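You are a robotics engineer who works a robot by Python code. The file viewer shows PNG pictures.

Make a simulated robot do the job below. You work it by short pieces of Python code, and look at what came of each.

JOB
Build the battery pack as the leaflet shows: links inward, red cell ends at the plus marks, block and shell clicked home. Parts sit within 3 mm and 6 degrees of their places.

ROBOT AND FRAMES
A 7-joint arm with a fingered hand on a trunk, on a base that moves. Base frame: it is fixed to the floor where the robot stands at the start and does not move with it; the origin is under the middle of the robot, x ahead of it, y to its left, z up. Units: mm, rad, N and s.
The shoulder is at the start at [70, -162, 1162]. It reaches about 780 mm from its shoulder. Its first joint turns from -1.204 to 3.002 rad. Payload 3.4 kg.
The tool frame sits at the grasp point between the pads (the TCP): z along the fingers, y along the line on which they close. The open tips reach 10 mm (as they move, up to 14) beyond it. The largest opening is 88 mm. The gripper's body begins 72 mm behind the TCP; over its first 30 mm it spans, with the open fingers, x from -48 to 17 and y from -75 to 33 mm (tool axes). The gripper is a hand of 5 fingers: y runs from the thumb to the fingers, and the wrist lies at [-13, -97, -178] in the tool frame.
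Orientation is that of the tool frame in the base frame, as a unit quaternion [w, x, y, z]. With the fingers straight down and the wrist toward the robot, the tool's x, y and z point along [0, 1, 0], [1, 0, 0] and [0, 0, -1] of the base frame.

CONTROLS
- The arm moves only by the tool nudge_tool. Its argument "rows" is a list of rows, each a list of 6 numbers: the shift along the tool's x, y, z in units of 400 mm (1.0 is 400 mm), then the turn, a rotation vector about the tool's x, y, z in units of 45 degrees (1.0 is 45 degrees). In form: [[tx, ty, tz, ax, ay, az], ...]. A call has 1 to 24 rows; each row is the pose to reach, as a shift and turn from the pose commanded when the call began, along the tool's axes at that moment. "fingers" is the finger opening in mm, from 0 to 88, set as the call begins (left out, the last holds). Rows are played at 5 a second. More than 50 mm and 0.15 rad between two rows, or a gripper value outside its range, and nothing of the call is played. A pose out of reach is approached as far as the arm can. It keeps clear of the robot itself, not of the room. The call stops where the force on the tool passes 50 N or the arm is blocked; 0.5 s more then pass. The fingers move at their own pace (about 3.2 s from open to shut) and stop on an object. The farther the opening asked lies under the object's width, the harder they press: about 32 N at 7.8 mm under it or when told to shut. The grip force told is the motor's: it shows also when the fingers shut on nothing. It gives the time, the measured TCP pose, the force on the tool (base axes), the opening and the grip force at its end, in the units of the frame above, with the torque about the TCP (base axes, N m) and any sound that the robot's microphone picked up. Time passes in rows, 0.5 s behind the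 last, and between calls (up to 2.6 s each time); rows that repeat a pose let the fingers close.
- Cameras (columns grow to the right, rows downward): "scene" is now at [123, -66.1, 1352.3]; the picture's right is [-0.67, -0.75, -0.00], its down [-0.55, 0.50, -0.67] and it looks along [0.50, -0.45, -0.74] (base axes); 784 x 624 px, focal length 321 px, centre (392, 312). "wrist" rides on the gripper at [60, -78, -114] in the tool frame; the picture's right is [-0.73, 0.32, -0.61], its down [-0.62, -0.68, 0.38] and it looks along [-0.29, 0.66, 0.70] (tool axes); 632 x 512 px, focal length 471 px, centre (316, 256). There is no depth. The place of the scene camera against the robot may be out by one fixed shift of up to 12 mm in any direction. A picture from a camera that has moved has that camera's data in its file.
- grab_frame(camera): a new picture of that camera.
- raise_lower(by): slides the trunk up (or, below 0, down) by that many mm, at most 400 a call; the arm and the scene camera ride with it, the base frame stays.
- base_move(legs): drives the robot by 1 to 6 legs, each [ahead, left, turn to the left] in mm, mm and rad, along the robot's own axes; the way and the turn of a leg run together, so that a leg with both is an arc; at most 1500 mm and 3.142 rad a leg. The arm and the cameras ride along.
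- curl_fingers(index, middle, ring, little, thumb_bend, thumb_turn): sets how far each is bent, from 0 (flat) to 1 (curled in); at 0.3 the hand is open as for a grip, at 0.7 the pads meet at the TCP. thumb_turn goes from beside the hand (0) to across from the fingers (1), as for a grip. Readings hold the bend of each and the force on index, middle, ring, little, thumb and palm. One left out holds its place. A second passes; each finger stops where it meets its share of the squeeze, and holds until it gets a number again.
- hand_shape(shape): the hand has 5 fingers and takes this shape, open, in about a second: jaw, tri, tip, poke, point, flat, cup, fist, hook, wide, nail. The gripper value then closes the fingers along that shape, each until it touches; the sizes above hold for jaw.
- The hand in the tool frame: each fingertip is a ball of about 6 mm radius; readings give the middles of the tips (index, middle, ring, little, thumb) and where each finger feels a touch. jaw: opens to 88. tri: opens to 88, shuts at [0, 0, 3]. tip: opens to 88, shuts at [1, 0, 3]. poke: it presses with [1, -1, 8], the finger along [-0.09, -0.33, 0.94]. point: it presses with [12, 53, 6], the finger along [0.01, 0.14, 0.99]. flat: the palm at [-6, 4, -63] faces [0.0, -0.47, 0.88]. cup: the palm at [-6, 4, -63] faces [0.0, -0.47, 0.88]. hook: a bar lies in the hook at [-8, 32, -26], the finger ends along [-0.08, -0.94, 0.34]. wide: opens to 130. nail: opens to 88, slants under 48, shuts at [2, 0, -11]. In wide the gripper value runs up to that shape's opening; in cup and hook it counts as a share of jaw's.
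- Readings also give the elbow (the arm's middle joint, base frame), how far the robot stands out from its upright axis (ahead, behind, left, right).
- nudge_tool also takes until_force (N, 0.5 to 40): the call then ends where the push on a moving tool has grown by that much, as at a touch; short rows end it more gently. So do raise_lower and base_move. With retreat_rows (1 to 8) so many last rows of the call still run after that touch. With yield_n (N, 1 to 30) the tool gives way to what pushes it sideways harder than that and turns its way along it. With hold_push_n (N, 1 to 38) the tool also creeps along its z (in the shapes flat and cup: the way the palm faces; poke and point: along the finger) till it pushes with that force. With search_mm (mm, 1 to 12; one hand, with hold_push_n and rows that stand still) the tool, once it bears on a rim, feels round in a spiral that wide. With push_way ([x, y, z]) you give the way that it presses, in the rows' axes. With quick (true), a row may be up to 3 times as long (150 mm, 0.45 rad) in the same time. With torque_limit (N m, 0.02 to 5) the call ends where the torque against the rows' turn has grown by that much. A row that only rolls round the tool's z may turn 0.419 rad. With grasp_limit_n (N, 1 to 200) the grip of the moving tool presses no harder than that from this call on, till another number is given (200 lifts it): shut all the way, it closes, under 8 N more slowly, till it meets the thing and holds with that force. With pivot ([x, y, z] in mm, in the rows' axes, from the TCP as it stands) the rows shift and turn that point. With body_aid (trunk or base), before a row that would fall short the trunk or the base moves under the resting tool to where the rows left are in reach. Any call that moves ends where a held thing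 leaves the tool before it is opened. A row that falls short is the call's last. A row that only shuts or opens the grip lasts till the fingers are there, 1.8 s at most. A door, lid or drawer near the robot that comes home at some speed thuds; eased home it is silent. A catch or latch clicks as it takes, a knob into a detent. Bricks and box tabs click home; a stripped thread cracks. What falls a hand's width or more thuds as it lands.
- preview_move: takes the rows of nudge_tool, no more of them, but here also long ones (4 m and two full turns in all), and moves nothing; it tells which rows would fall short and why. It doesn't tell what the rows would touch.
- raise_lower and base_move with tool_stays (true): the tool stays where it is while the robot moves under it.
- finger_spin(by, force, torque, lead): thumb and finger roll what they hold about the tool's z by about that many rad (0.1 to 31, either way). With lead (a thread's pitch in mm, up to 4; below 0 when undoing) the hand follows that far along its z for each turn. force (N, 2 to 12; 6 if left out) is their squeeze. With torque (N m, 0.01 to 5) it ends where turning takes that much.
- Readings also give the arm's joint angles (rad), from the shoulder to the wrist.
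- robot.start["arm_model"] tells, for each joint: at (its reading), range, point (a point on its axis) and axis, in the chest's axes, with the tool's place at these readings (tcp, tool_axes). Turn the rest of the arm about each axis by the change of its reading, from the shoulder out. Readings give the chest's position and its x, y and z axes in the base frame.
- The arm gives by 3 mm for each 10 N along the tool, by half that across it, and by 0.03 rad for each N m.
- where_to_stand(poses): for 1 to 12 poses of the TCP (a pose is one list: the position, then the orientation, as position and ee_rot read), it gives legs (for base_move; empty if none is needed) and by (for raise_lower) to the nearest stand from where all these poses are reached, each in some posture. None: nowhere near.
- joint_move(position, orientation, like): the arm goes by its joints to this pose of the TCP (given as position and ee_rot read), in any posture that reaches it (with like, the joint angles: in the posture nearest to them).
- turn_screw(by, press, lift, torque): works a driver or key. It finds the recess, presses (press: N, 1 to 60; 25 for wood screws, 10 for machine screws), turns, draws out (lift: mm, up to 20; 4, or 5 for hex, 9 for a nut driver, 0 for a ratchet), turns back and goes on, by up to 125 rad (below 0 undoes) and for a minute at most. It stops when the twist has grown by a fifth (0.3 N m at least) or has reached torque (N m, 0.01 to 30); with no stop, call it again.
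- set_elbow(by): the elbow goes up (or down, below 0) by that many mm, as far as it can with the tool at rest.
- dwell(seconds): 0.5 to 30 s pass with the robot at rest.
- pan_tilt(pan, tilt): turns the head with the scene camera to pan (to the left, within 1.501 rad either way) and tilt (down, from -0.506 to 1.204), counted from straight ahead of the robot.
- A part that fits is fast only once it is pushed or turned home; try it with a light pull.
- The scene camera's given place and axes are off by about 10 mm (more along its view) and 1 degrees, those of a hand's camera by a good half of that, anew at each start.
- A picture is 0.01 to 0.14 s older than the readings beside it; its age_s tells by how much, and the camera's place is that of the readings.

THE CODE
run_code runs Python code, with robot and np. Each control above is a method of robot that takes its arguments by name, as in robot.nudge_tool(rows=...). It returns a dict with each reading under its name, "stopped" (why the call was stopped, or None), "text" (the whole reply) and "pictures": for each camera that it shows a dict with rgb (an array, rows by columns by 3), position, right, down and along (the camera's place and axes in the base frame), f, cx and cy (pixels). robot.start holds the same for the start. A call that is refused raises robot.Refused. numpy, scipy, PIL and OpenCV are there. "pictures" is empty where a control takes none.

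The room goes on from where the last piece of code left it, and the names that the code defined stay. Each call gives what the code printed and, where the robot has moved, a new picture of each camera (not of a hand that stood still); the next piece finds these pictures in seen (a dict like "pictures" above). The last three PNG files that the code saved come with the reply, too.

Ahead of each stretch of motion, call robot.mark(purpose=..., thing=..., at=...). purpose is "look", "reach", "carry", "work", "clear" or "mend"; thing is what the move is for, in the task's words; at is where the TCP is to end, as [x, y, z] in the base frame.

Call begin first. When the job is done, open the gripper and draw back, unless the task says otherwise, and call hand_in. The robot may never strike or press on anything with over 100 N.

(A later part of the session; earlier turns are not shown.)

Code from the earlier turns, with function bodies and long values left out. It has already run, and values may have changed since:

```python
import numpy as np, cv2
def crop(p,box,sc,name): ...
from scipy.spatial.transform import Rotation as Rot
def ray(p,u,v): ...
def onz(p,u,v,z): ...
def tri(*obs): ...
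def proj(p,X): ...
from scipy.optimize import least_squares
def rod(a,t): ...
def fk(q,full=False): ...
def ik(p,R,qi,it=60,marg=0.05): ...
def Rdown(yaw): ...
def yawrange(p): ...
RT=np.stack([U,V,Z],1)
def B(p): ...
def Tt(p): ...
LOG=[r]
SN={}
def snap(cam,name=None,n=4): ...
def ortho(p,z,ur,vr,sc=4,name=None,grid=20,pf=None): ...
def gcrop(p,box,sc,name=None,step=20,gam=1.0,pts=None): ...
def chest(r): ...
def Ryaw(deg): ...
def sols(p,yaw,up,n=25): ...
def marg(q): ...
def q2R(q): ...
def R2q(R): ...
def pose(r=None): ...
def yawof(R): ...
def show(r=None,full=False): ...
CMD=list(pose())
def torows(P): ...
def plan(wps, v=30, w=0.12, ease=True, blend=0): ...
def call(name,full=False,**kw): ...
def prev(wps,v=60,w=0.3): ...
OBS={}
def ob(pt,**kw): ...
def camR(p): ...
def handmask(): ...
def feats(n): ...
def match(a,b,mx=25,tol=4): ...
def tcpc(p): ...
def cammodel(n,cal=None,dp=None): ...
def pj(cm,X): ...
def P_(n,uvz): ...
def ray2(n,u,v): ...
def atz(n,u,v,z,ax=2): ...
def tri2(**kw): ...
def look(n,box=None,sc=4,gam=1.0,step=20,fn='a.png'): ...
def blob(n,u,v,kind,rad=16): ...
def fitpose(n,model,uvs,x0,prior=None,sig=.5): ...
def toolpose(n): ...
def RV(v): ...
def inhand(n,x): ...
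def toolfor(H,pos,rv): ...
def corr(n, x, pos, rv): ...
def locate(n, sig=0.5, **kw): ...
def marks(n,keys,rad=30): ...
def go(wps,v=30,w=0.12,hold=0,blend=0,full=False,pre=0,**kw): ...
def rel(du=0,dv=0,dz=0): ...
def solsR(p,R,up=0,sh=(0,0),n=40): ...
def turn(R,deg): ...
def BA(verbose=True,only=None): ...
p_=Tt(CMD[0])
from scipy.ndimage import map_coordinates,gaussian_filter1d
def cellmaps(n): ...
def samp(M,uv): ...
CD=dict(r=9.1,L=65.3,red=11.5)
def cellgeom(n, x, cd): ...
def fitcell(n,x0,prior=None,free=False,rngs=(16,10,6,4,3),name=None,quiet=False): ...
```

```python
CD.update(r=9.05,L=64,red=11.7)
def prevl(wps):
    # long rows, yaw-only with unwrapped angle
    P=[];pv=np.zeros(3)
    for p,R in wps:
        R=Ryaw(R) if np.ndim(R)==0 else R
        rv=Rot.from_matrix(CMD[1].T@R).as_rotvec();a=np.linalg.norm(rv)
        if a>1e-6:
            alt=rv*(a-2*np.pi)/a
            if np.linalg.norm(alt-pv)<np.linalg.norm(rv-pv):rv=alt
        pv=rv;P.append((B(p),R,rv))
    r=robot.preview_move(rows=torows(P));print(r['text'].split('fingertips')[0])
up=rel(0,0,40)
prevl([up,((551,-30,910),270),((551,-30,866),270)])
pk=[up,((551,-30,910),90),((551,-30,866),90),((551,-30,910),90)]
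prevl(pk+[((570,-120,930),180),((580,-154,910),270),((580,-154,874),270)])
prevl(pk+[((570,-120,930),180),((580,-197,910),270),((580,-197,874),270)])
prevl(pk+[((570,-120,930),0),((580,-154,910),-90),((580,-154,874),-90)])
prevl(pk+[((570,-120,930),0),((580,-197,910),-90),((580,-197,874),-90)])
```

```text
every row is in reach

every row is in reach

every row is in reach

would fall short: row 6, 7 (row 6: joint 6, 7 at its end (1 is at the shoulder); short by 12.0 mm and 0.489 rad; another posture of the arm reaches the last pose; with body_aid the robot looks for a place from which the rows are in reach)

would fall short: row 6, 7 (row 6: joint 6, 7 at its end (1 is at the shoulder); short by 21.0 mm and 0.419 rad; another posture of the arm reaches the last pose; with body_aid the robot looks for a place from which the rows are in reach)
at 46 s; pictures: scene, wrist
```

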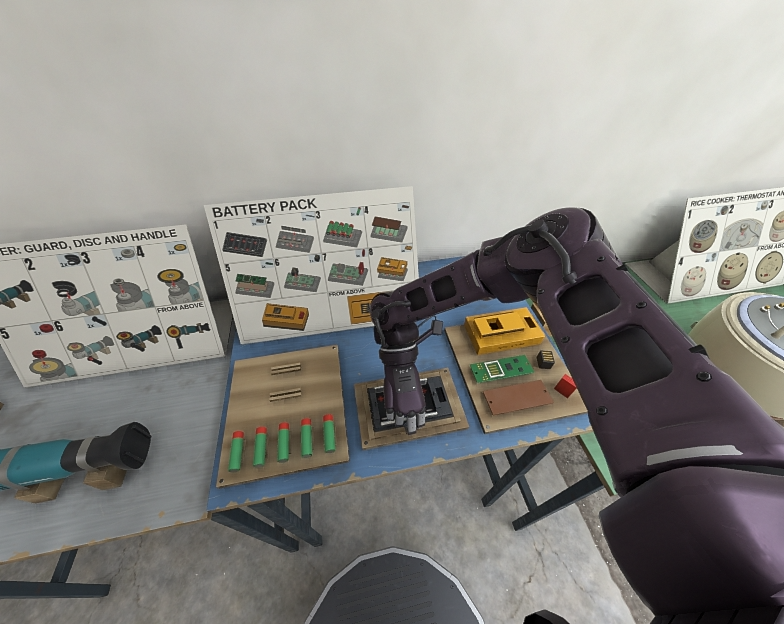

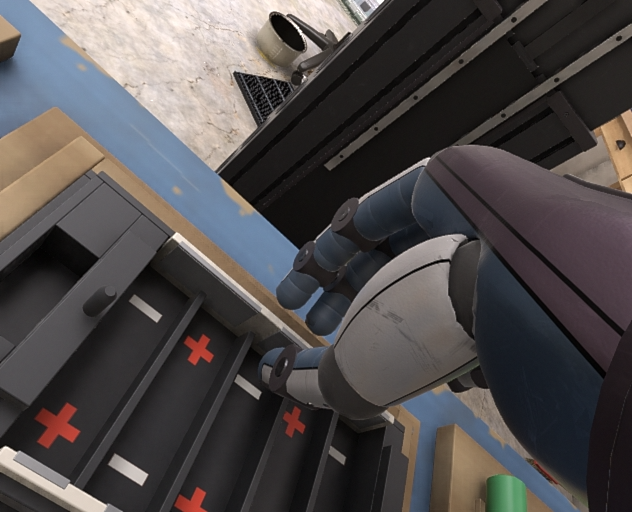

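```python
robot.mark(purpose='reach',thing='cell for bay 2',at=B([551,10,865]).tolist())
go([rel(0,0,30)],v=12)
go([((548,-90,925),135),((551.5,10,895),89.5)],v=28,w=.135,blend=1.5,fingers=33,full=True)
look('W25')
x=fitcell('W25',[551.3,10.3,863,-.5,0],prior=lambda x:[(x[2]-863)/.5,x[4]/.2],rngs=(8,5,3),name='a.png')
for v in(50.5,90.7,130.7,-29.7):fitcell('W25',[551.3,v,863,-.5,0],prior=lambda x:[(x[2]-863)/.2,x[4]/.2],rngs=(8,5,3),free=True)
```

```text
t 47.5 uvz [ 543.81 -175.68  906.3 ] cmd [ 544.11 -176.5   907.11] yaw -179.9 zax [ -9.1   4.3 -99.5] F [0.23 0.21 0.1 ] w 14.5 ff [0.1, 0.0, 0.1, 0.1, 0.0, 0.0] stop None
    joints allow a turn about the tool's z of : [1.745, -4.189]
t 50.5 uvz [551.61  10.92 894.6 ] cmd [551.5  10.  895. ] yaw 89.3 zax [  -0.5   -0.3 -100. ] F [-0.27 -0.12 -0.2 ] w 32.4 ff [0.0, 0.0, 0.0, 0.1, 0.1, 0.0] stop None
    joints allow a turn about the tool's z of : [0.0, -2.094]
    tips [[7.9, 22.4, 3.0], [-8.0, 22.7, 3.2], [-21.7, -6.4, -46.2], [-30.1, -7.2, -51.6], [0.3, -23.3, 2.6]] q [1.719, 0.073, -2.536, 1.777, -0.56, -0.063, 2.173] M [-0.03 -0.01  0.  ] trunk [-749.0, 191.0]
W25 camTCP [550.79  11.21 894.7 ] yaw 89.42 zax [  -0.3   -0.3 -100. ]
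cell W25 [550.41   9.87 863.34  -0.23   0.16] sd [0.1 0.2 0.4 0.2 0.2] inl 41 / 61
cell W25 [549.72  49.72 863.    -0.74   0.16   9.02  61.65   9.8 ] sd [0.1 0.2 0.2 0.2 0.2 0.1 0.2 0.2] inl 58 / 83
cell W25 [530.06  90.08 863.    -1.88   0.02   8.64  21.29  11.7 ] sd [0.1 0.2 0.2 0.8 0.2 0.  0.2 0. ] inl 61 / 64
cell W25 [526.18 130.68 863.     1.26  -0.02   8.89  13.38  11.7 ] sd [0.2 0.3 0.2 1.3 0.2 0.1 0.4 0. ] inl 56 / 64
cell W25 [549.82 -29.81 863.    -0.52   0.03   9.11  63.53  11.56] sd [0.1 0.1 0.2 0.1 0.2 0.  0.2 0.1] inl 62 / 81
at 51 s; pictures: scene, wrist, a.png
```

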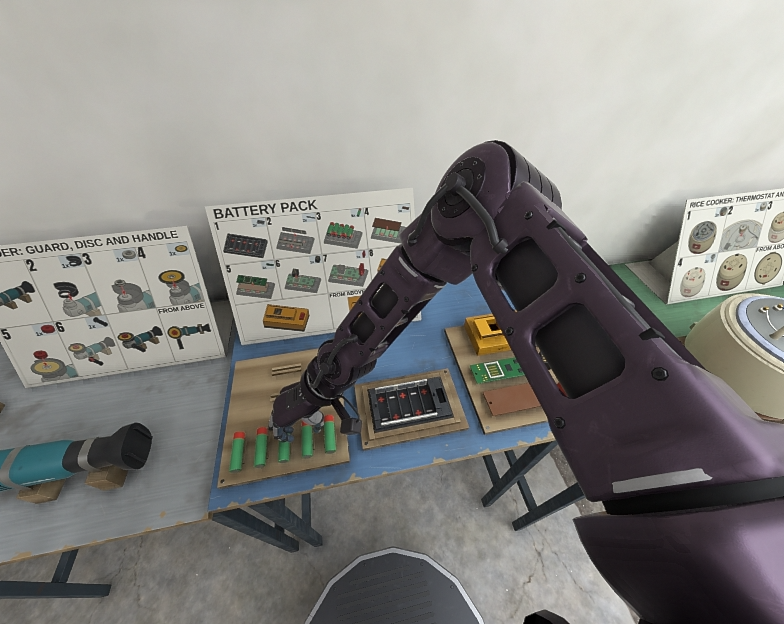

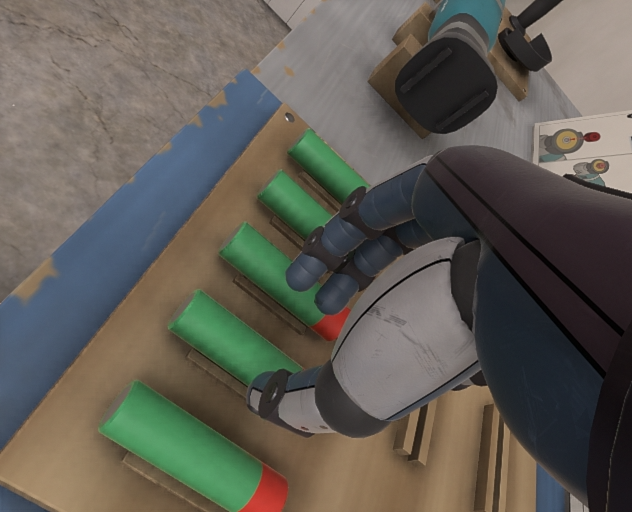

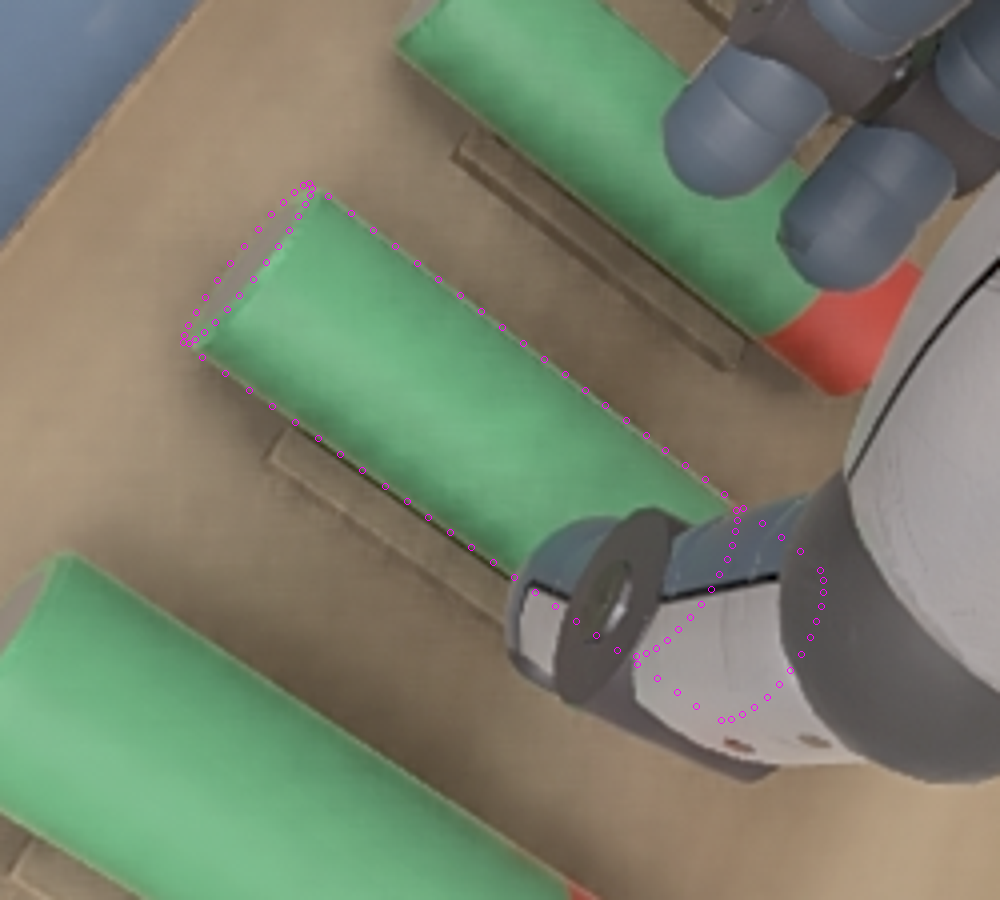

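```python
gcrop(SN['W18'],(270,150,340,240),12,'b.png',step=0)
CD.update(L=63.6)
go([((551.3,9.8,866.3),89.5)],v=12)
look('W26');fitcell('W26',[550.5,10,863,-.5,0],prior=lambda x:[(x[2]-863)/.5,x[4]/.2],rngs=(8,5,3))
go([rel()],fingers=0,grasp_limit_n=10,hold=2,full=True)
look('W27');x=fitcell('W27',[550.5,10,863,-.5,0],prior=lambda x:[(x[2]-863)/.5,x[4]/.2],rngs=(8,5,3),name='a.png')
```

```text
t 51.8 uvz [550.06  11.22 866.  ] cmd [551.3   9.8 866.3] yaw 89.5 zax [  -0.     0.2 -100. ] F [-0.85 -1.79  4.6 ] w 32.2 ff [0.0, 4.6, 0.1, 0.1, 0.0, 0.0] stop None
    touch : [None, [-6.9, 36.7, -0.4], None, None, None]
    joints allow a turn about the tool's z of : [0.0, -2.094]
W26 camTCP [551.52  10.65 866.74] yaw 89.49 zax [   0.     0.2 -100. ]
cell W26 [551.56  10.45 863.02  -0.09   0.09] sd [0.1 0.3 0.4 0.2 0.2] inl 39 / 54
t 53.9 uvz [550.63  11.91 866.6 ] cmd [551.3   9.8 866.3] yaw 89.4 zax [  -0.1   -0.4 -100. ] F [-0.71  0.12  0.8 ] w 12.3 ff [4.0, 5.4, 0.0, 0.0, 8.6, 0.0] stop None
    mean force : [-0.11, 0.19, 0.96]
    touch : [[8.4, 8.9, 3.1], [-8.1, 8.9, 4.6], None, None, [-0.5, -8.7, 4.1]]
    joints allow a turn about the tool's z of : [0.0, -2.094]
    tips [[8.2, 12.8, 2.9], [-7.1, 12.3, 4.3], [-21.2, -6.7, -52.3], [-30.9, -5.8, -57.3], [-0.9, -13.0, 1.8]] q [1.628, 0.072, -2.538, 1.707, -0.576, -0.066, 2.135] M [ 0.01 -0.04  0.02] trunk [-749.0, 191.0]
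W27 camTCP [549.95  10.3  866.66] yaw 89.45 zax [   0.    -0.3 -100. ]
cell W27 [549.93   9.3  863.02  -0.35   0.06] sd [0.1 0.3 0.4 0.3 0.2] inl 33 / 48
at 54 s; pictures: scene, wrist, b.png, a.png
```

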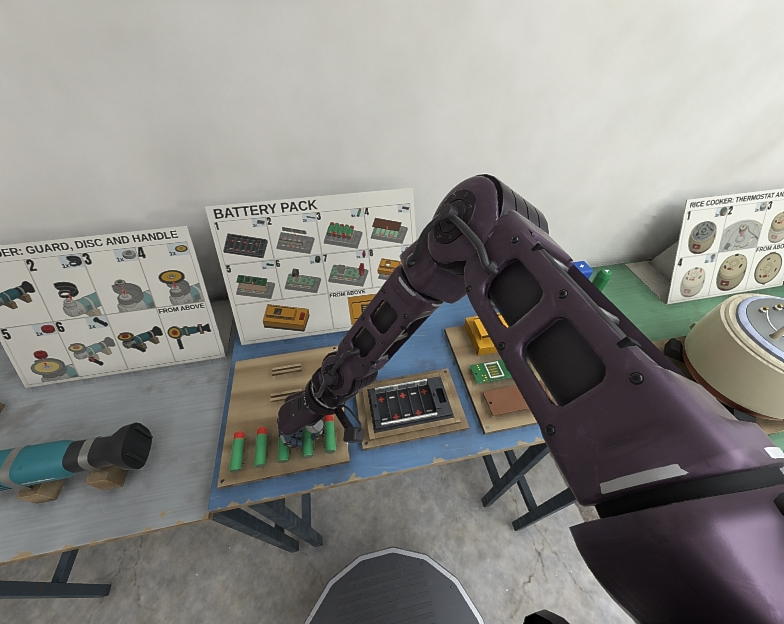

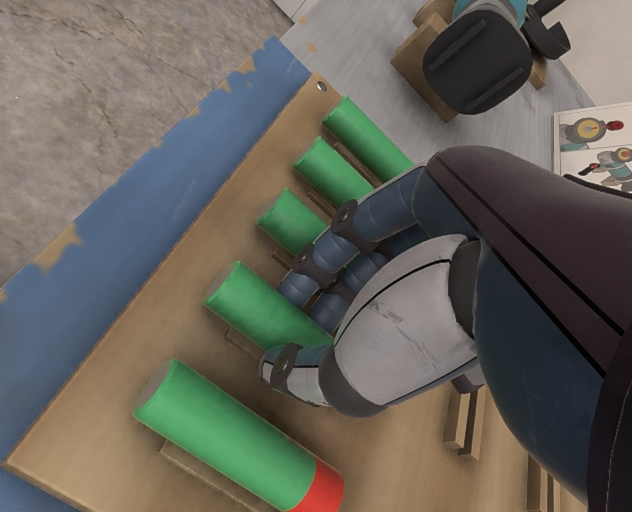

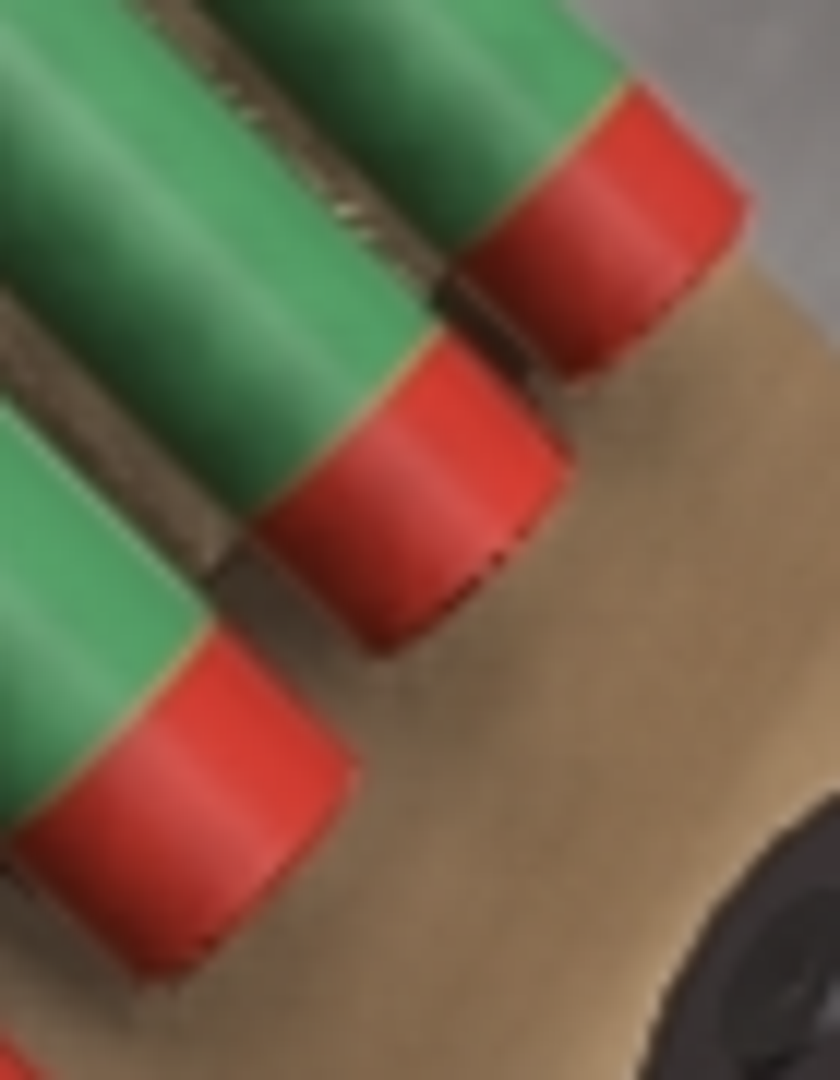

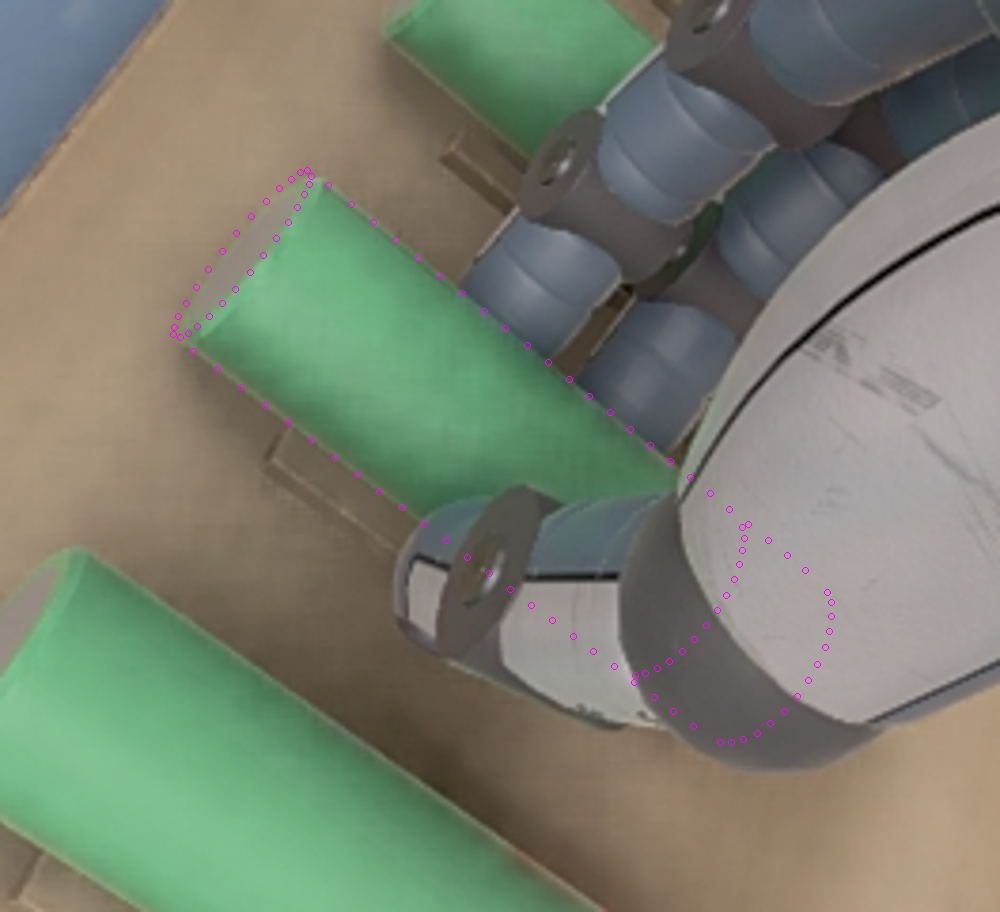

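```python
TC=np.array([580.2,-175.7]);TY=-0.38
def bay(i): d=(3-i)*21.55;return np.array([TC[0]-d*np.sin(np.radians(TY)),TC[1]+d])
robot.mark(purpose='carry',thing='cell for bay 2',at=B([*bay(2),875]).tolist())
go([rel(0,0,35)],v=10,full=True)
look('W28');x=fitcell('W28',[550.5,10,898,-.5,0],rngs=(8,5,3),name='a.png')
path=[((560,-85,930),180),((*bay(2),900),269.6)]
prev(path,v=30,w=.14);
```

```text
t 55.3 uvz [549.34  11.35 901.4 ] cmd [551.3   9.8 901.3] yaw 89.4 zax [  -0.1   -0.4 -100. ] F [-1.42 -0.74  0.1 ] w 12.4 ff [3.8, 5.2, 0.0, 0.1, 8.8, 0.0] stop None
    touch : [[7.8, 8.0, 3.7], [-7.5, 7.3, 4.7], None, None, [-0.2, -9.3, 4.0]]
    joints allow a turn about the tool's z of : [0.0, -2.269]
    tips [[8.1, 12.3, 3.4], [-7.3, 11.2, 3.8], [-21.1, -4.6, -54.6], [-30.5, -4.2, -59.0], [0.3, -13.4, 3.2]] q [1.737, 0.075, -2.536, 1.796, -0.527, -0.066, 2.145] M [-0.01 -0.02  0.  ] trunk [-749.0, 191.0]
W28 camTCP [550.67  10.6  901.35] yaw 89.45 zax [  -0.1   -0.2 -100. ]
cell W28 [551.14   5.89 902.26  -6.44   7.8 ] sd [0.3 0.8 1.1 0.4 0.5] inl 28 / 39
23 every row is in reach
fingertips at the last pose, as now bent (base frame): [[472.0, -387.0, 896.0], [458.0, -381.0, 896.0], [452.0, -359.0, 953.0], [443.0, -355.0, 958.0], [475.0, -361.0, 896.0]]
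at 55 s; pictures: scene, wrist, a.png
```

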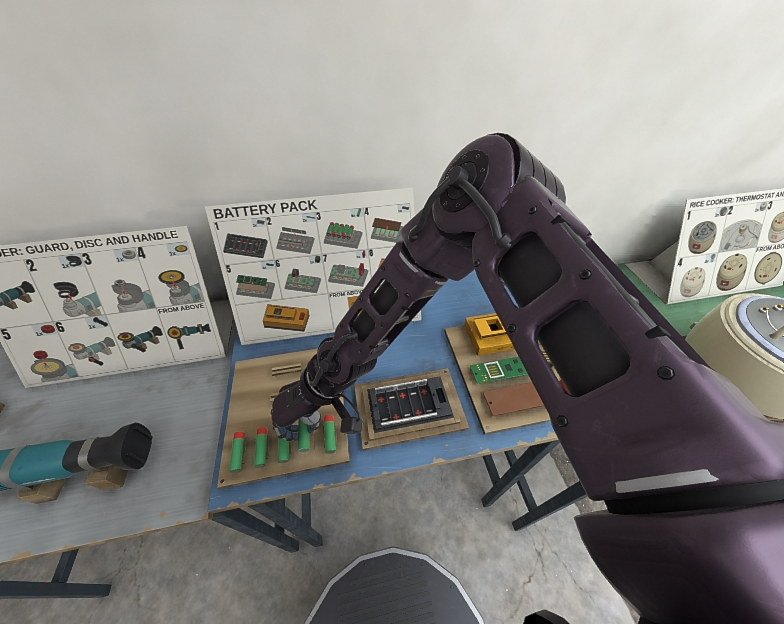

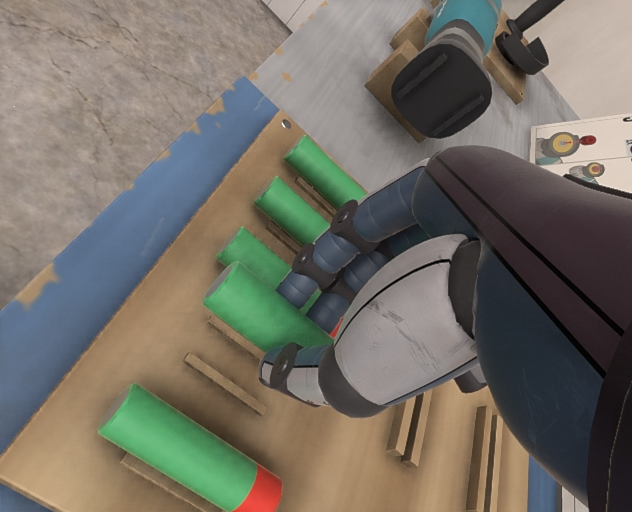

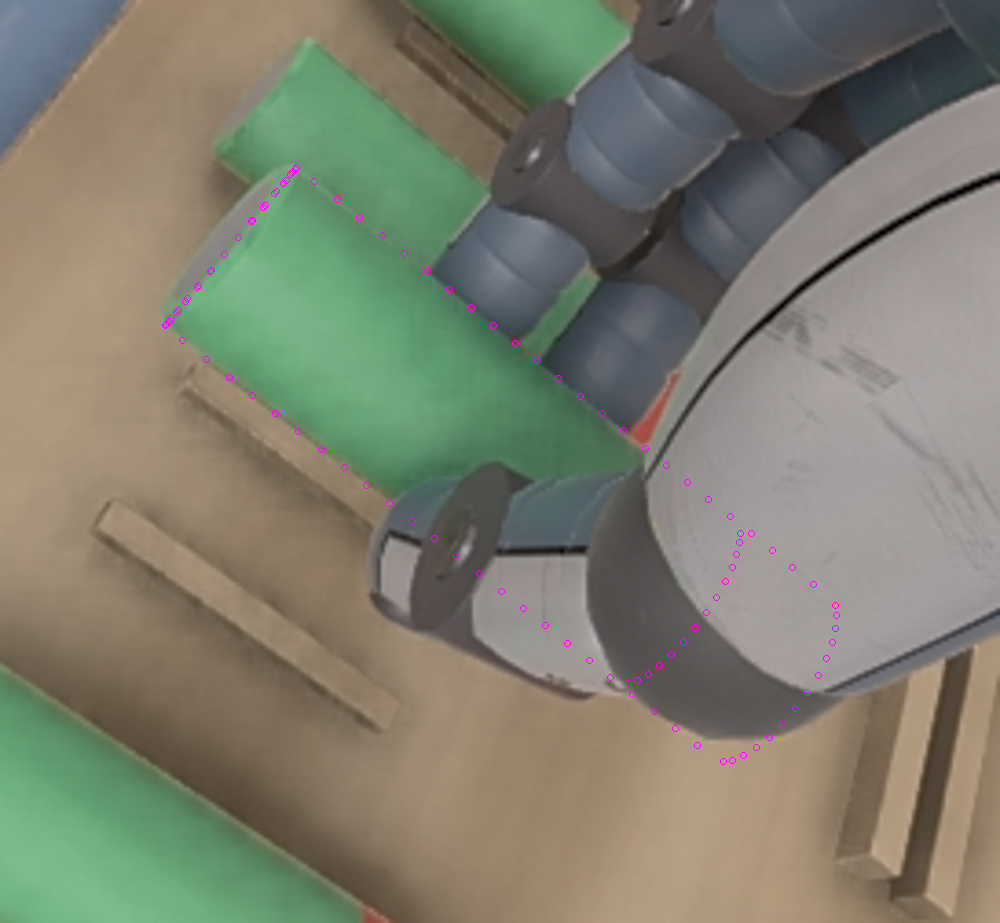

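```python
go(path,v=30,w=.14,blend=2,full=True)
look('W29',(0,150,440,512),3.1,gam=.65)
```

```text
t 60.3 uvz [ 577.92 -151.63  899.2 ] cmd [ 580.34 -154.15  900.  ] yaw -90.4 zax [  -0.4   -0.1 -100. ] F [-0.22 -0.75 -0.6 ] w 11.6 ff [4.0, 4.9, 0.1, 0.0, 8.6, 0.0] stop None
    touch : [[8.2, 8.8, 4.0], [-7.5, 9.3, 4.5], None, None, [-0.3, -8.2, 4.0]]
    joints allow a turn about the tool's z of : [3.316, -1.571]
    tips [[8.1, 12.3, 3.4], [-8.4, 11.8, 4.3], [-21.5, -5.0, -54.9], [-30.8, -3.5, -58.8], [0.3, -12.6, 1.6]] q [1.712, 0.016, -2.485, 1.717, -1.492, 1.299, 0.033] M [ 0.   -0.01 -0.01] trunk [-749.0, 191.0]
W29 camTCP [ 578.09 -153.81  898.62] yaw -90.47 zax [  -0.5   -0.  -100. ]
at 60 s; pictures: scene, wrist, a.png
```

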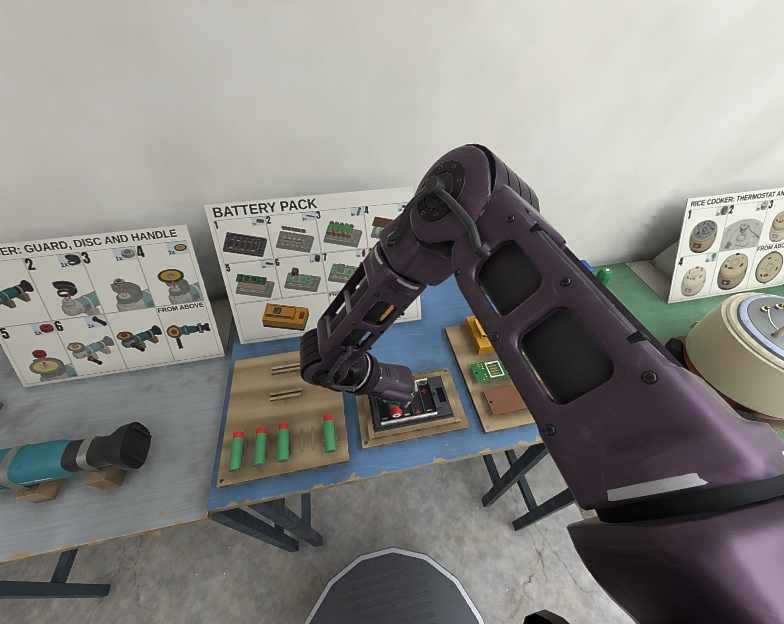

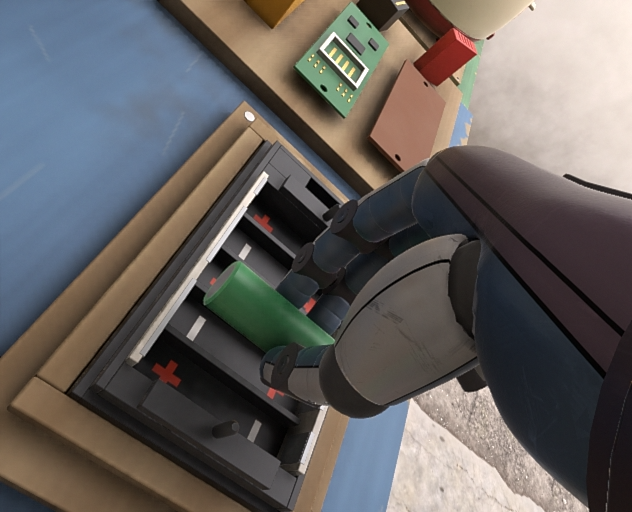

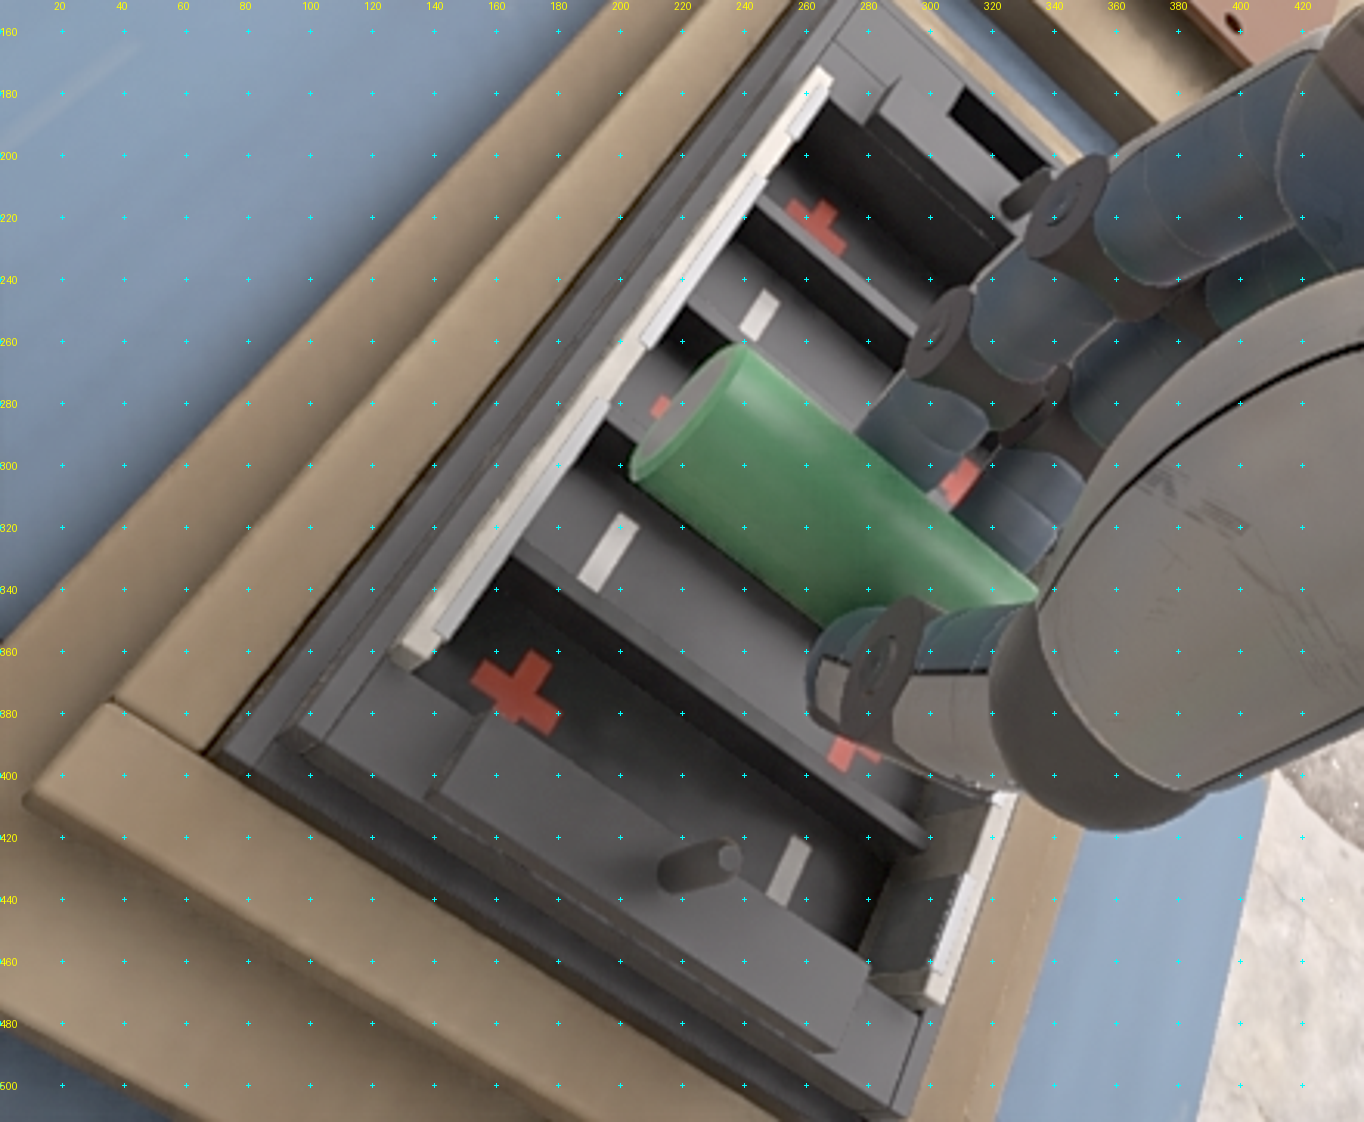

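```python
ob('m2',W29=blob('W29',196,328,'m',25));ob('m4',W29=blob('W29',245,251.5,'m',14));ob('pinLtop',W29=(235.3,427));ob('ledgeNLi',W29=(280.7,461));ob('ledgeNLo',W29=(269.7,488.3));ob('ledgeFRi',W29=(283,188));ob('frameFL',W29=(8.5,405.3));ob('ledgeFLo',W29=(142.7,404))
OBS['pinLtop'].pop('W10');OBS['pinLtop'].pop('W9');OBS['m1'].pop('W1')
BA(only=['W29'])
zt=875.9
for nm,uv in dict(farIn1=(144.5,355.7),farIn2=(196,280.7),farIn3=(247.3,208),farOut1=(128.3,356.3),farOut2=(264.3,170.7),nearIn1=(300,462.3),nearIn2=(311,431),nearOut=(304.3,474),nearOut2=(328,407.5)).items():
    p=atz('W29',*uv,zt);print(nm,p,'rel',p[0]-TC[0]+np.radians(TY)*(p[1]-TC[1]))
def heldcell(n,flip,dz=3.6,name=None,rngs=(6,4,3),dx=0):
    p,R=toolpose(n);c=p+R@[dx,-.5,dz];a=-R[:,0];ya=np.degrees(np.arctan2(a[1],a[0]));pi=np.degrees(np.arcsin(a[2]))
    x=fitcell(n,[*c,ya,pi],prior=lambda x:[((R.T@(x[:3]-p))[2]-dz)/.15,(x[4]-pi)/.35,(x[3]-ya)/.6],rngs=rngs,name=name)
    print('   in hand',R.T@(x[:3]-p),x[3]-ya,x[4]-pi);return x
heldcell('W27',0);heldcell('W28',0);x=heldcell('W29',1,name='a.png')
```

```text
cost 274 m 1526 it 8 pruned 0
W [  5.22   3.94 -12.06   0.65   0.07  -0.13  -0.22   0.27] sd [0.44 0.38 0.63 0.09 0.1  0.09 0.16 0.2 ]
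S [11.09  4.27 11.58  0.12  0.07  0.68  0.    0.25]
W29 [0.79 0.09 0.45] [-0.02  0.01  0.03]
m2 [ 600.5  -154.1   858.16] sd [0.3 0.3 0.7] res 0.5
frameFL [635.03 -99.81 861.61] sd [0.3 0.3 0.7] res 3.0
ledgeFLo [ 606.16 -113.83  876.67] sd [0.3 0.3 0.6] res 0.8
m4 [ 600.16 -197.3   858.68] sd [0.3 0.3 0.7] res 0.6
ledgeNLo [ 554.95 -113.4   876.43] sd [0.3 0.3 0.6] res 0.6
pinLtop [ 580.34 -119.84  886.8 ] sd [0.3 0.3 0.6] res 1.0
ledgeFRi [ 604.98 -228.5   875.84] sd [0.3 0.4 0.6] res 1.3
ledgeNLi [ 554.79 -122.77  876.33] sd [0.3 0.3 0.6] res 0.8
farIn1 [ 613.79 -126.74  875.9 ] rel 33.261396487526554
farIn2 [ 613.73 -159.85  875.9 ] rel 33.42923864724495
farIn3 [ 613.18 -203.49  875.9 ] rel 33.16398089073907
farOut1 [ 617.78 -123.77  875.9 ] rel 37.23359145670009
farOut2 [ 616.32 -227.99  875.9 ] rel 36.46849927370395
nearIn1 [ 547.06 -126.39  875.9 ] rel -33.46328375374097
nearIn2 [ 547.06 -138.41  875.9 ] rel -33.39096603224863
nearOut [ 543.79 -123.81  875.9 ] rel -36.75069116113066
nearOut2 [ 543.28 -150.46  875.9 ] rel -37.08403622970773
cell W27 [549.95   9.25 863.08  -0.55   0.2 ] sd [0.1 0.1 0.1 0.3 0.3] inl 33 / 47
   in hand [-0.01 -1.04  3.58] 0.0002858954833616645 0.18957434478672
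cell W28 [550.25   9.15 897.81  -0.24   0.09] sd [0.1 0.1 0.2 0.4 0.3] inl 25 / 35
   in hand [ 0.4  -1.45  3.54] 0.30811757068421985 0.17403550793445954
cell W29 [ 578.6  -152.36  895.5   179.15   -0.02] sd [0.1 0.1 0.1 0.3 0.3] inl 35 / 46
   in hand [-0.27 -1.35  3.57] -0.4135650019692889 -0.31767450273649317
at 60 s; pictures: a.png
```

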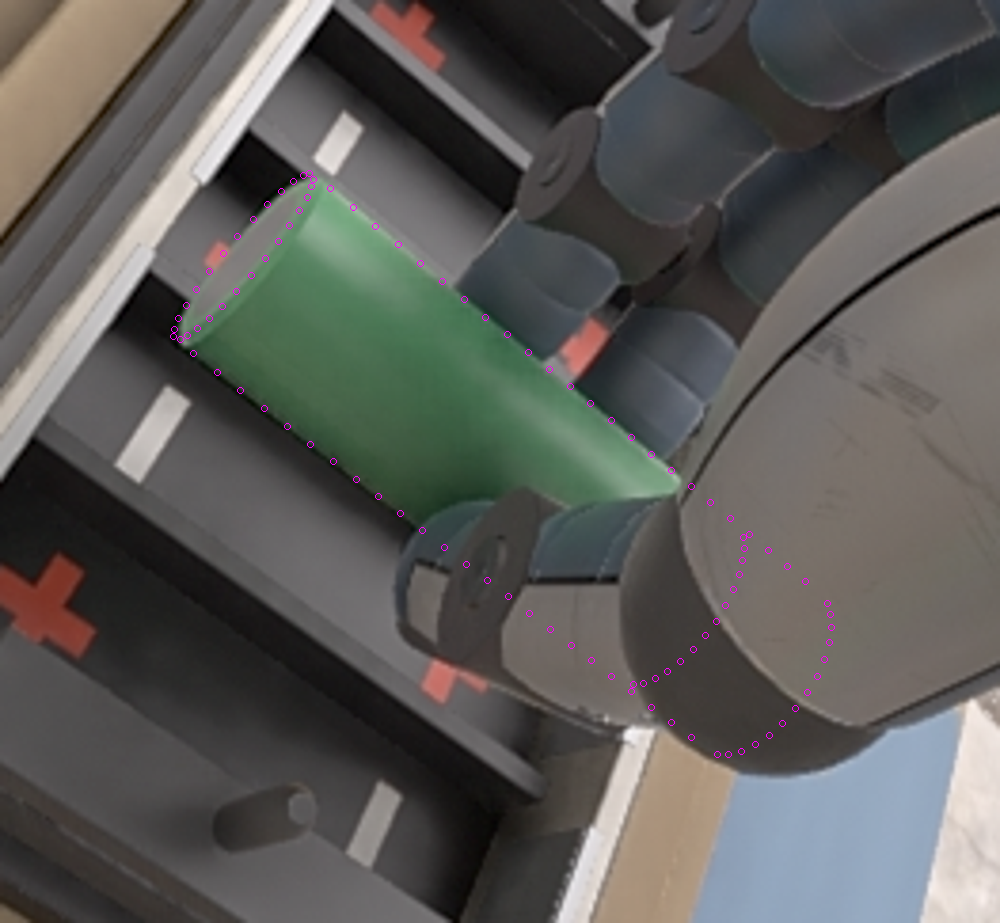

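```python
d=np.r_[bay(2)+[.25,0]-x[:2]];print(d)
go([rel(*d,888-x[2]),rel(*d,871-x[2])],v=3.5,until_force=2.5,full=True)
look('W30',(60,150,440,490),3.5,gam=.65)
```

```text
[ 1.99 -1.79]
t 62.4 uvz [ 582.07 -153.62  876.4 ] cmd [ 582.33 -155.94  875.5 ] yaw -90.5 zax [  -0.2   -0.  -100. ] F [ 0.52 -0.43  0.5 ] w 13.7 ff [4.2, 5.9, 0.0, 0.1, 9.2, 0.0] stop None
    touch : [[8.9, 7.6, 3.0], [-7.7, 8.2, 4.1], None, None, [0.9, -10.2, 2.6]]
    joints allow a turn about the tool's z of : [3.316, -1.571]
    tips [[8.2, 12.3, 2.3], [-8.1, 12.0, 3.0], [-21.5, -5.0, -54.9], [-30.8, -3.5, -58.8], [0.4, -14.2, 2.3]] q [1.646, 0.003, -2.508, 1.649, -1.52, 1.279, 0.026] M [0.01 0.01 0.01] trunk [-749.0, 191.0]
W30 camTCP [ 582.06 -155.73  874.86] yaw -90.56 zax [  -0.3   -0.1 -100. ]
at 62 s; pictures: scene, wrist, a.png
```

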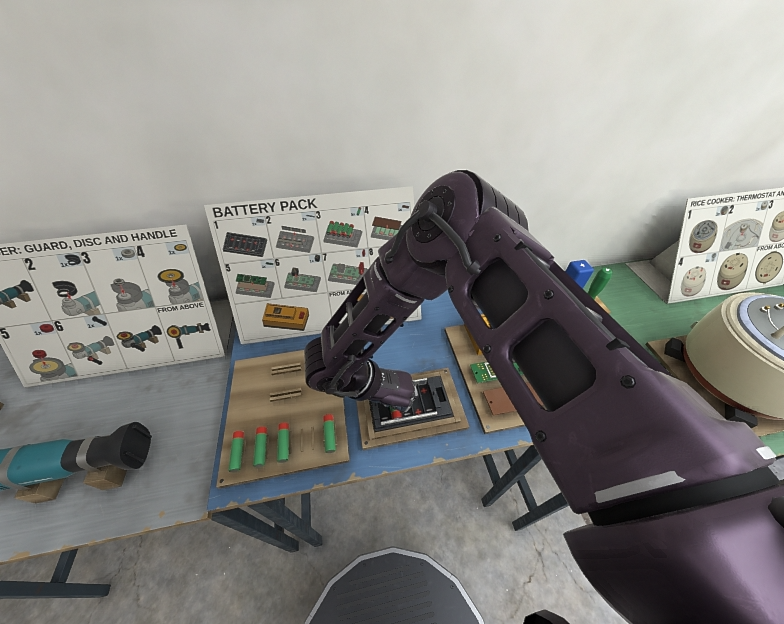

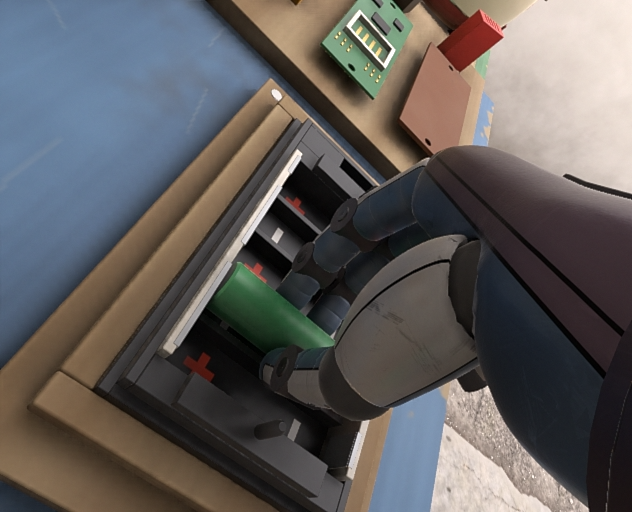

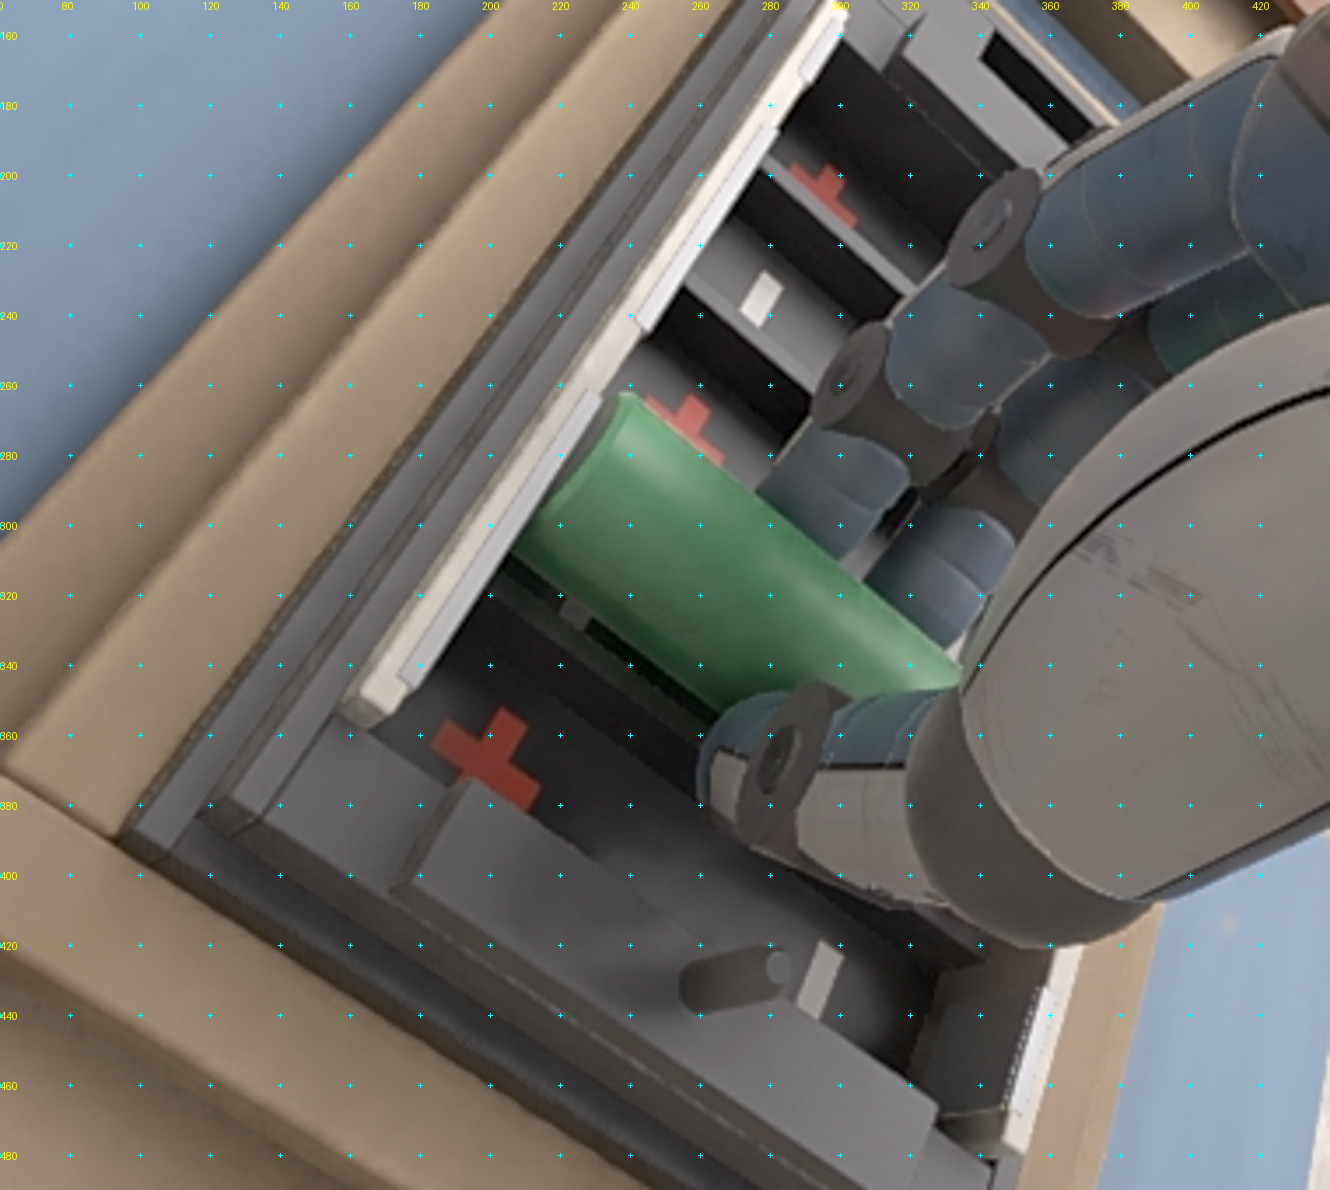

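```python
robot.mark(purpose='clear',thing='cell in bay 2',at=B([582,-156,910]).tolist())
go([rel()],fingers=24)
look('W31',(60,150,440,490),3,gam=.65,fn='b.png')
robot.mark(purpose='reach',thing='cell for bay 4',at=B([551,-30,866]).tolist())
path=[rel(0,0,32),((565,-90,912),269.5),((551.3,-30.7,895),269.5)]
prev(path+[((551.3,-30.7,866),269.5)],v=20);
for p in([551.3,-30.7,895],[551.3,-30.7,866]):
    cp,cR=chest(LOG[-1]);print(ik(cR.T@(B(p)-cp),cR.T@Ryaw(269.5),LOG[-1]['joint angles'],100,0.0))
```

```text
t 63.8 uvz [ 582.08 -153.4   876.4 ] cmd [ 582.33 -155.94  875.5 ] yaw -90.5 zax [  -0.2    0.2 -100. ] F [-0.62  0.17  0.3 ] w 22.9 ff [0.1, 0.0, 0.0, 0.0, 0.0, 0.0] stop None
    mean force : [-0.12, -0.04, -0.12]
    joints allow a turn about the tool's z of : [3.316, -1.571]
W31 camTCP [ 582.09 -155.62  874.91] yaw -90.54 zax [  -0.3   -0.  -100. ]
10 every row is in reach
fingertips at the last pose, as now bent (base frame): [[492.0, -268.0, 862.0], [478.0, -261.0, 861.0], [476.0, -234.0, 913.0], [467.0, -229.0, 919.0], [500.0, -231.0, 862.0]]
(array([ 1.62, -0.29, -2.37,  1.46, -1.33,  1.41,  0.07]), True)
(array([ 1.52, -0.29, -2.39,  1.39, -1.39,  1.41,  0.06]), True)
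at 64 s; pictures: scene, wrist, b.png
```

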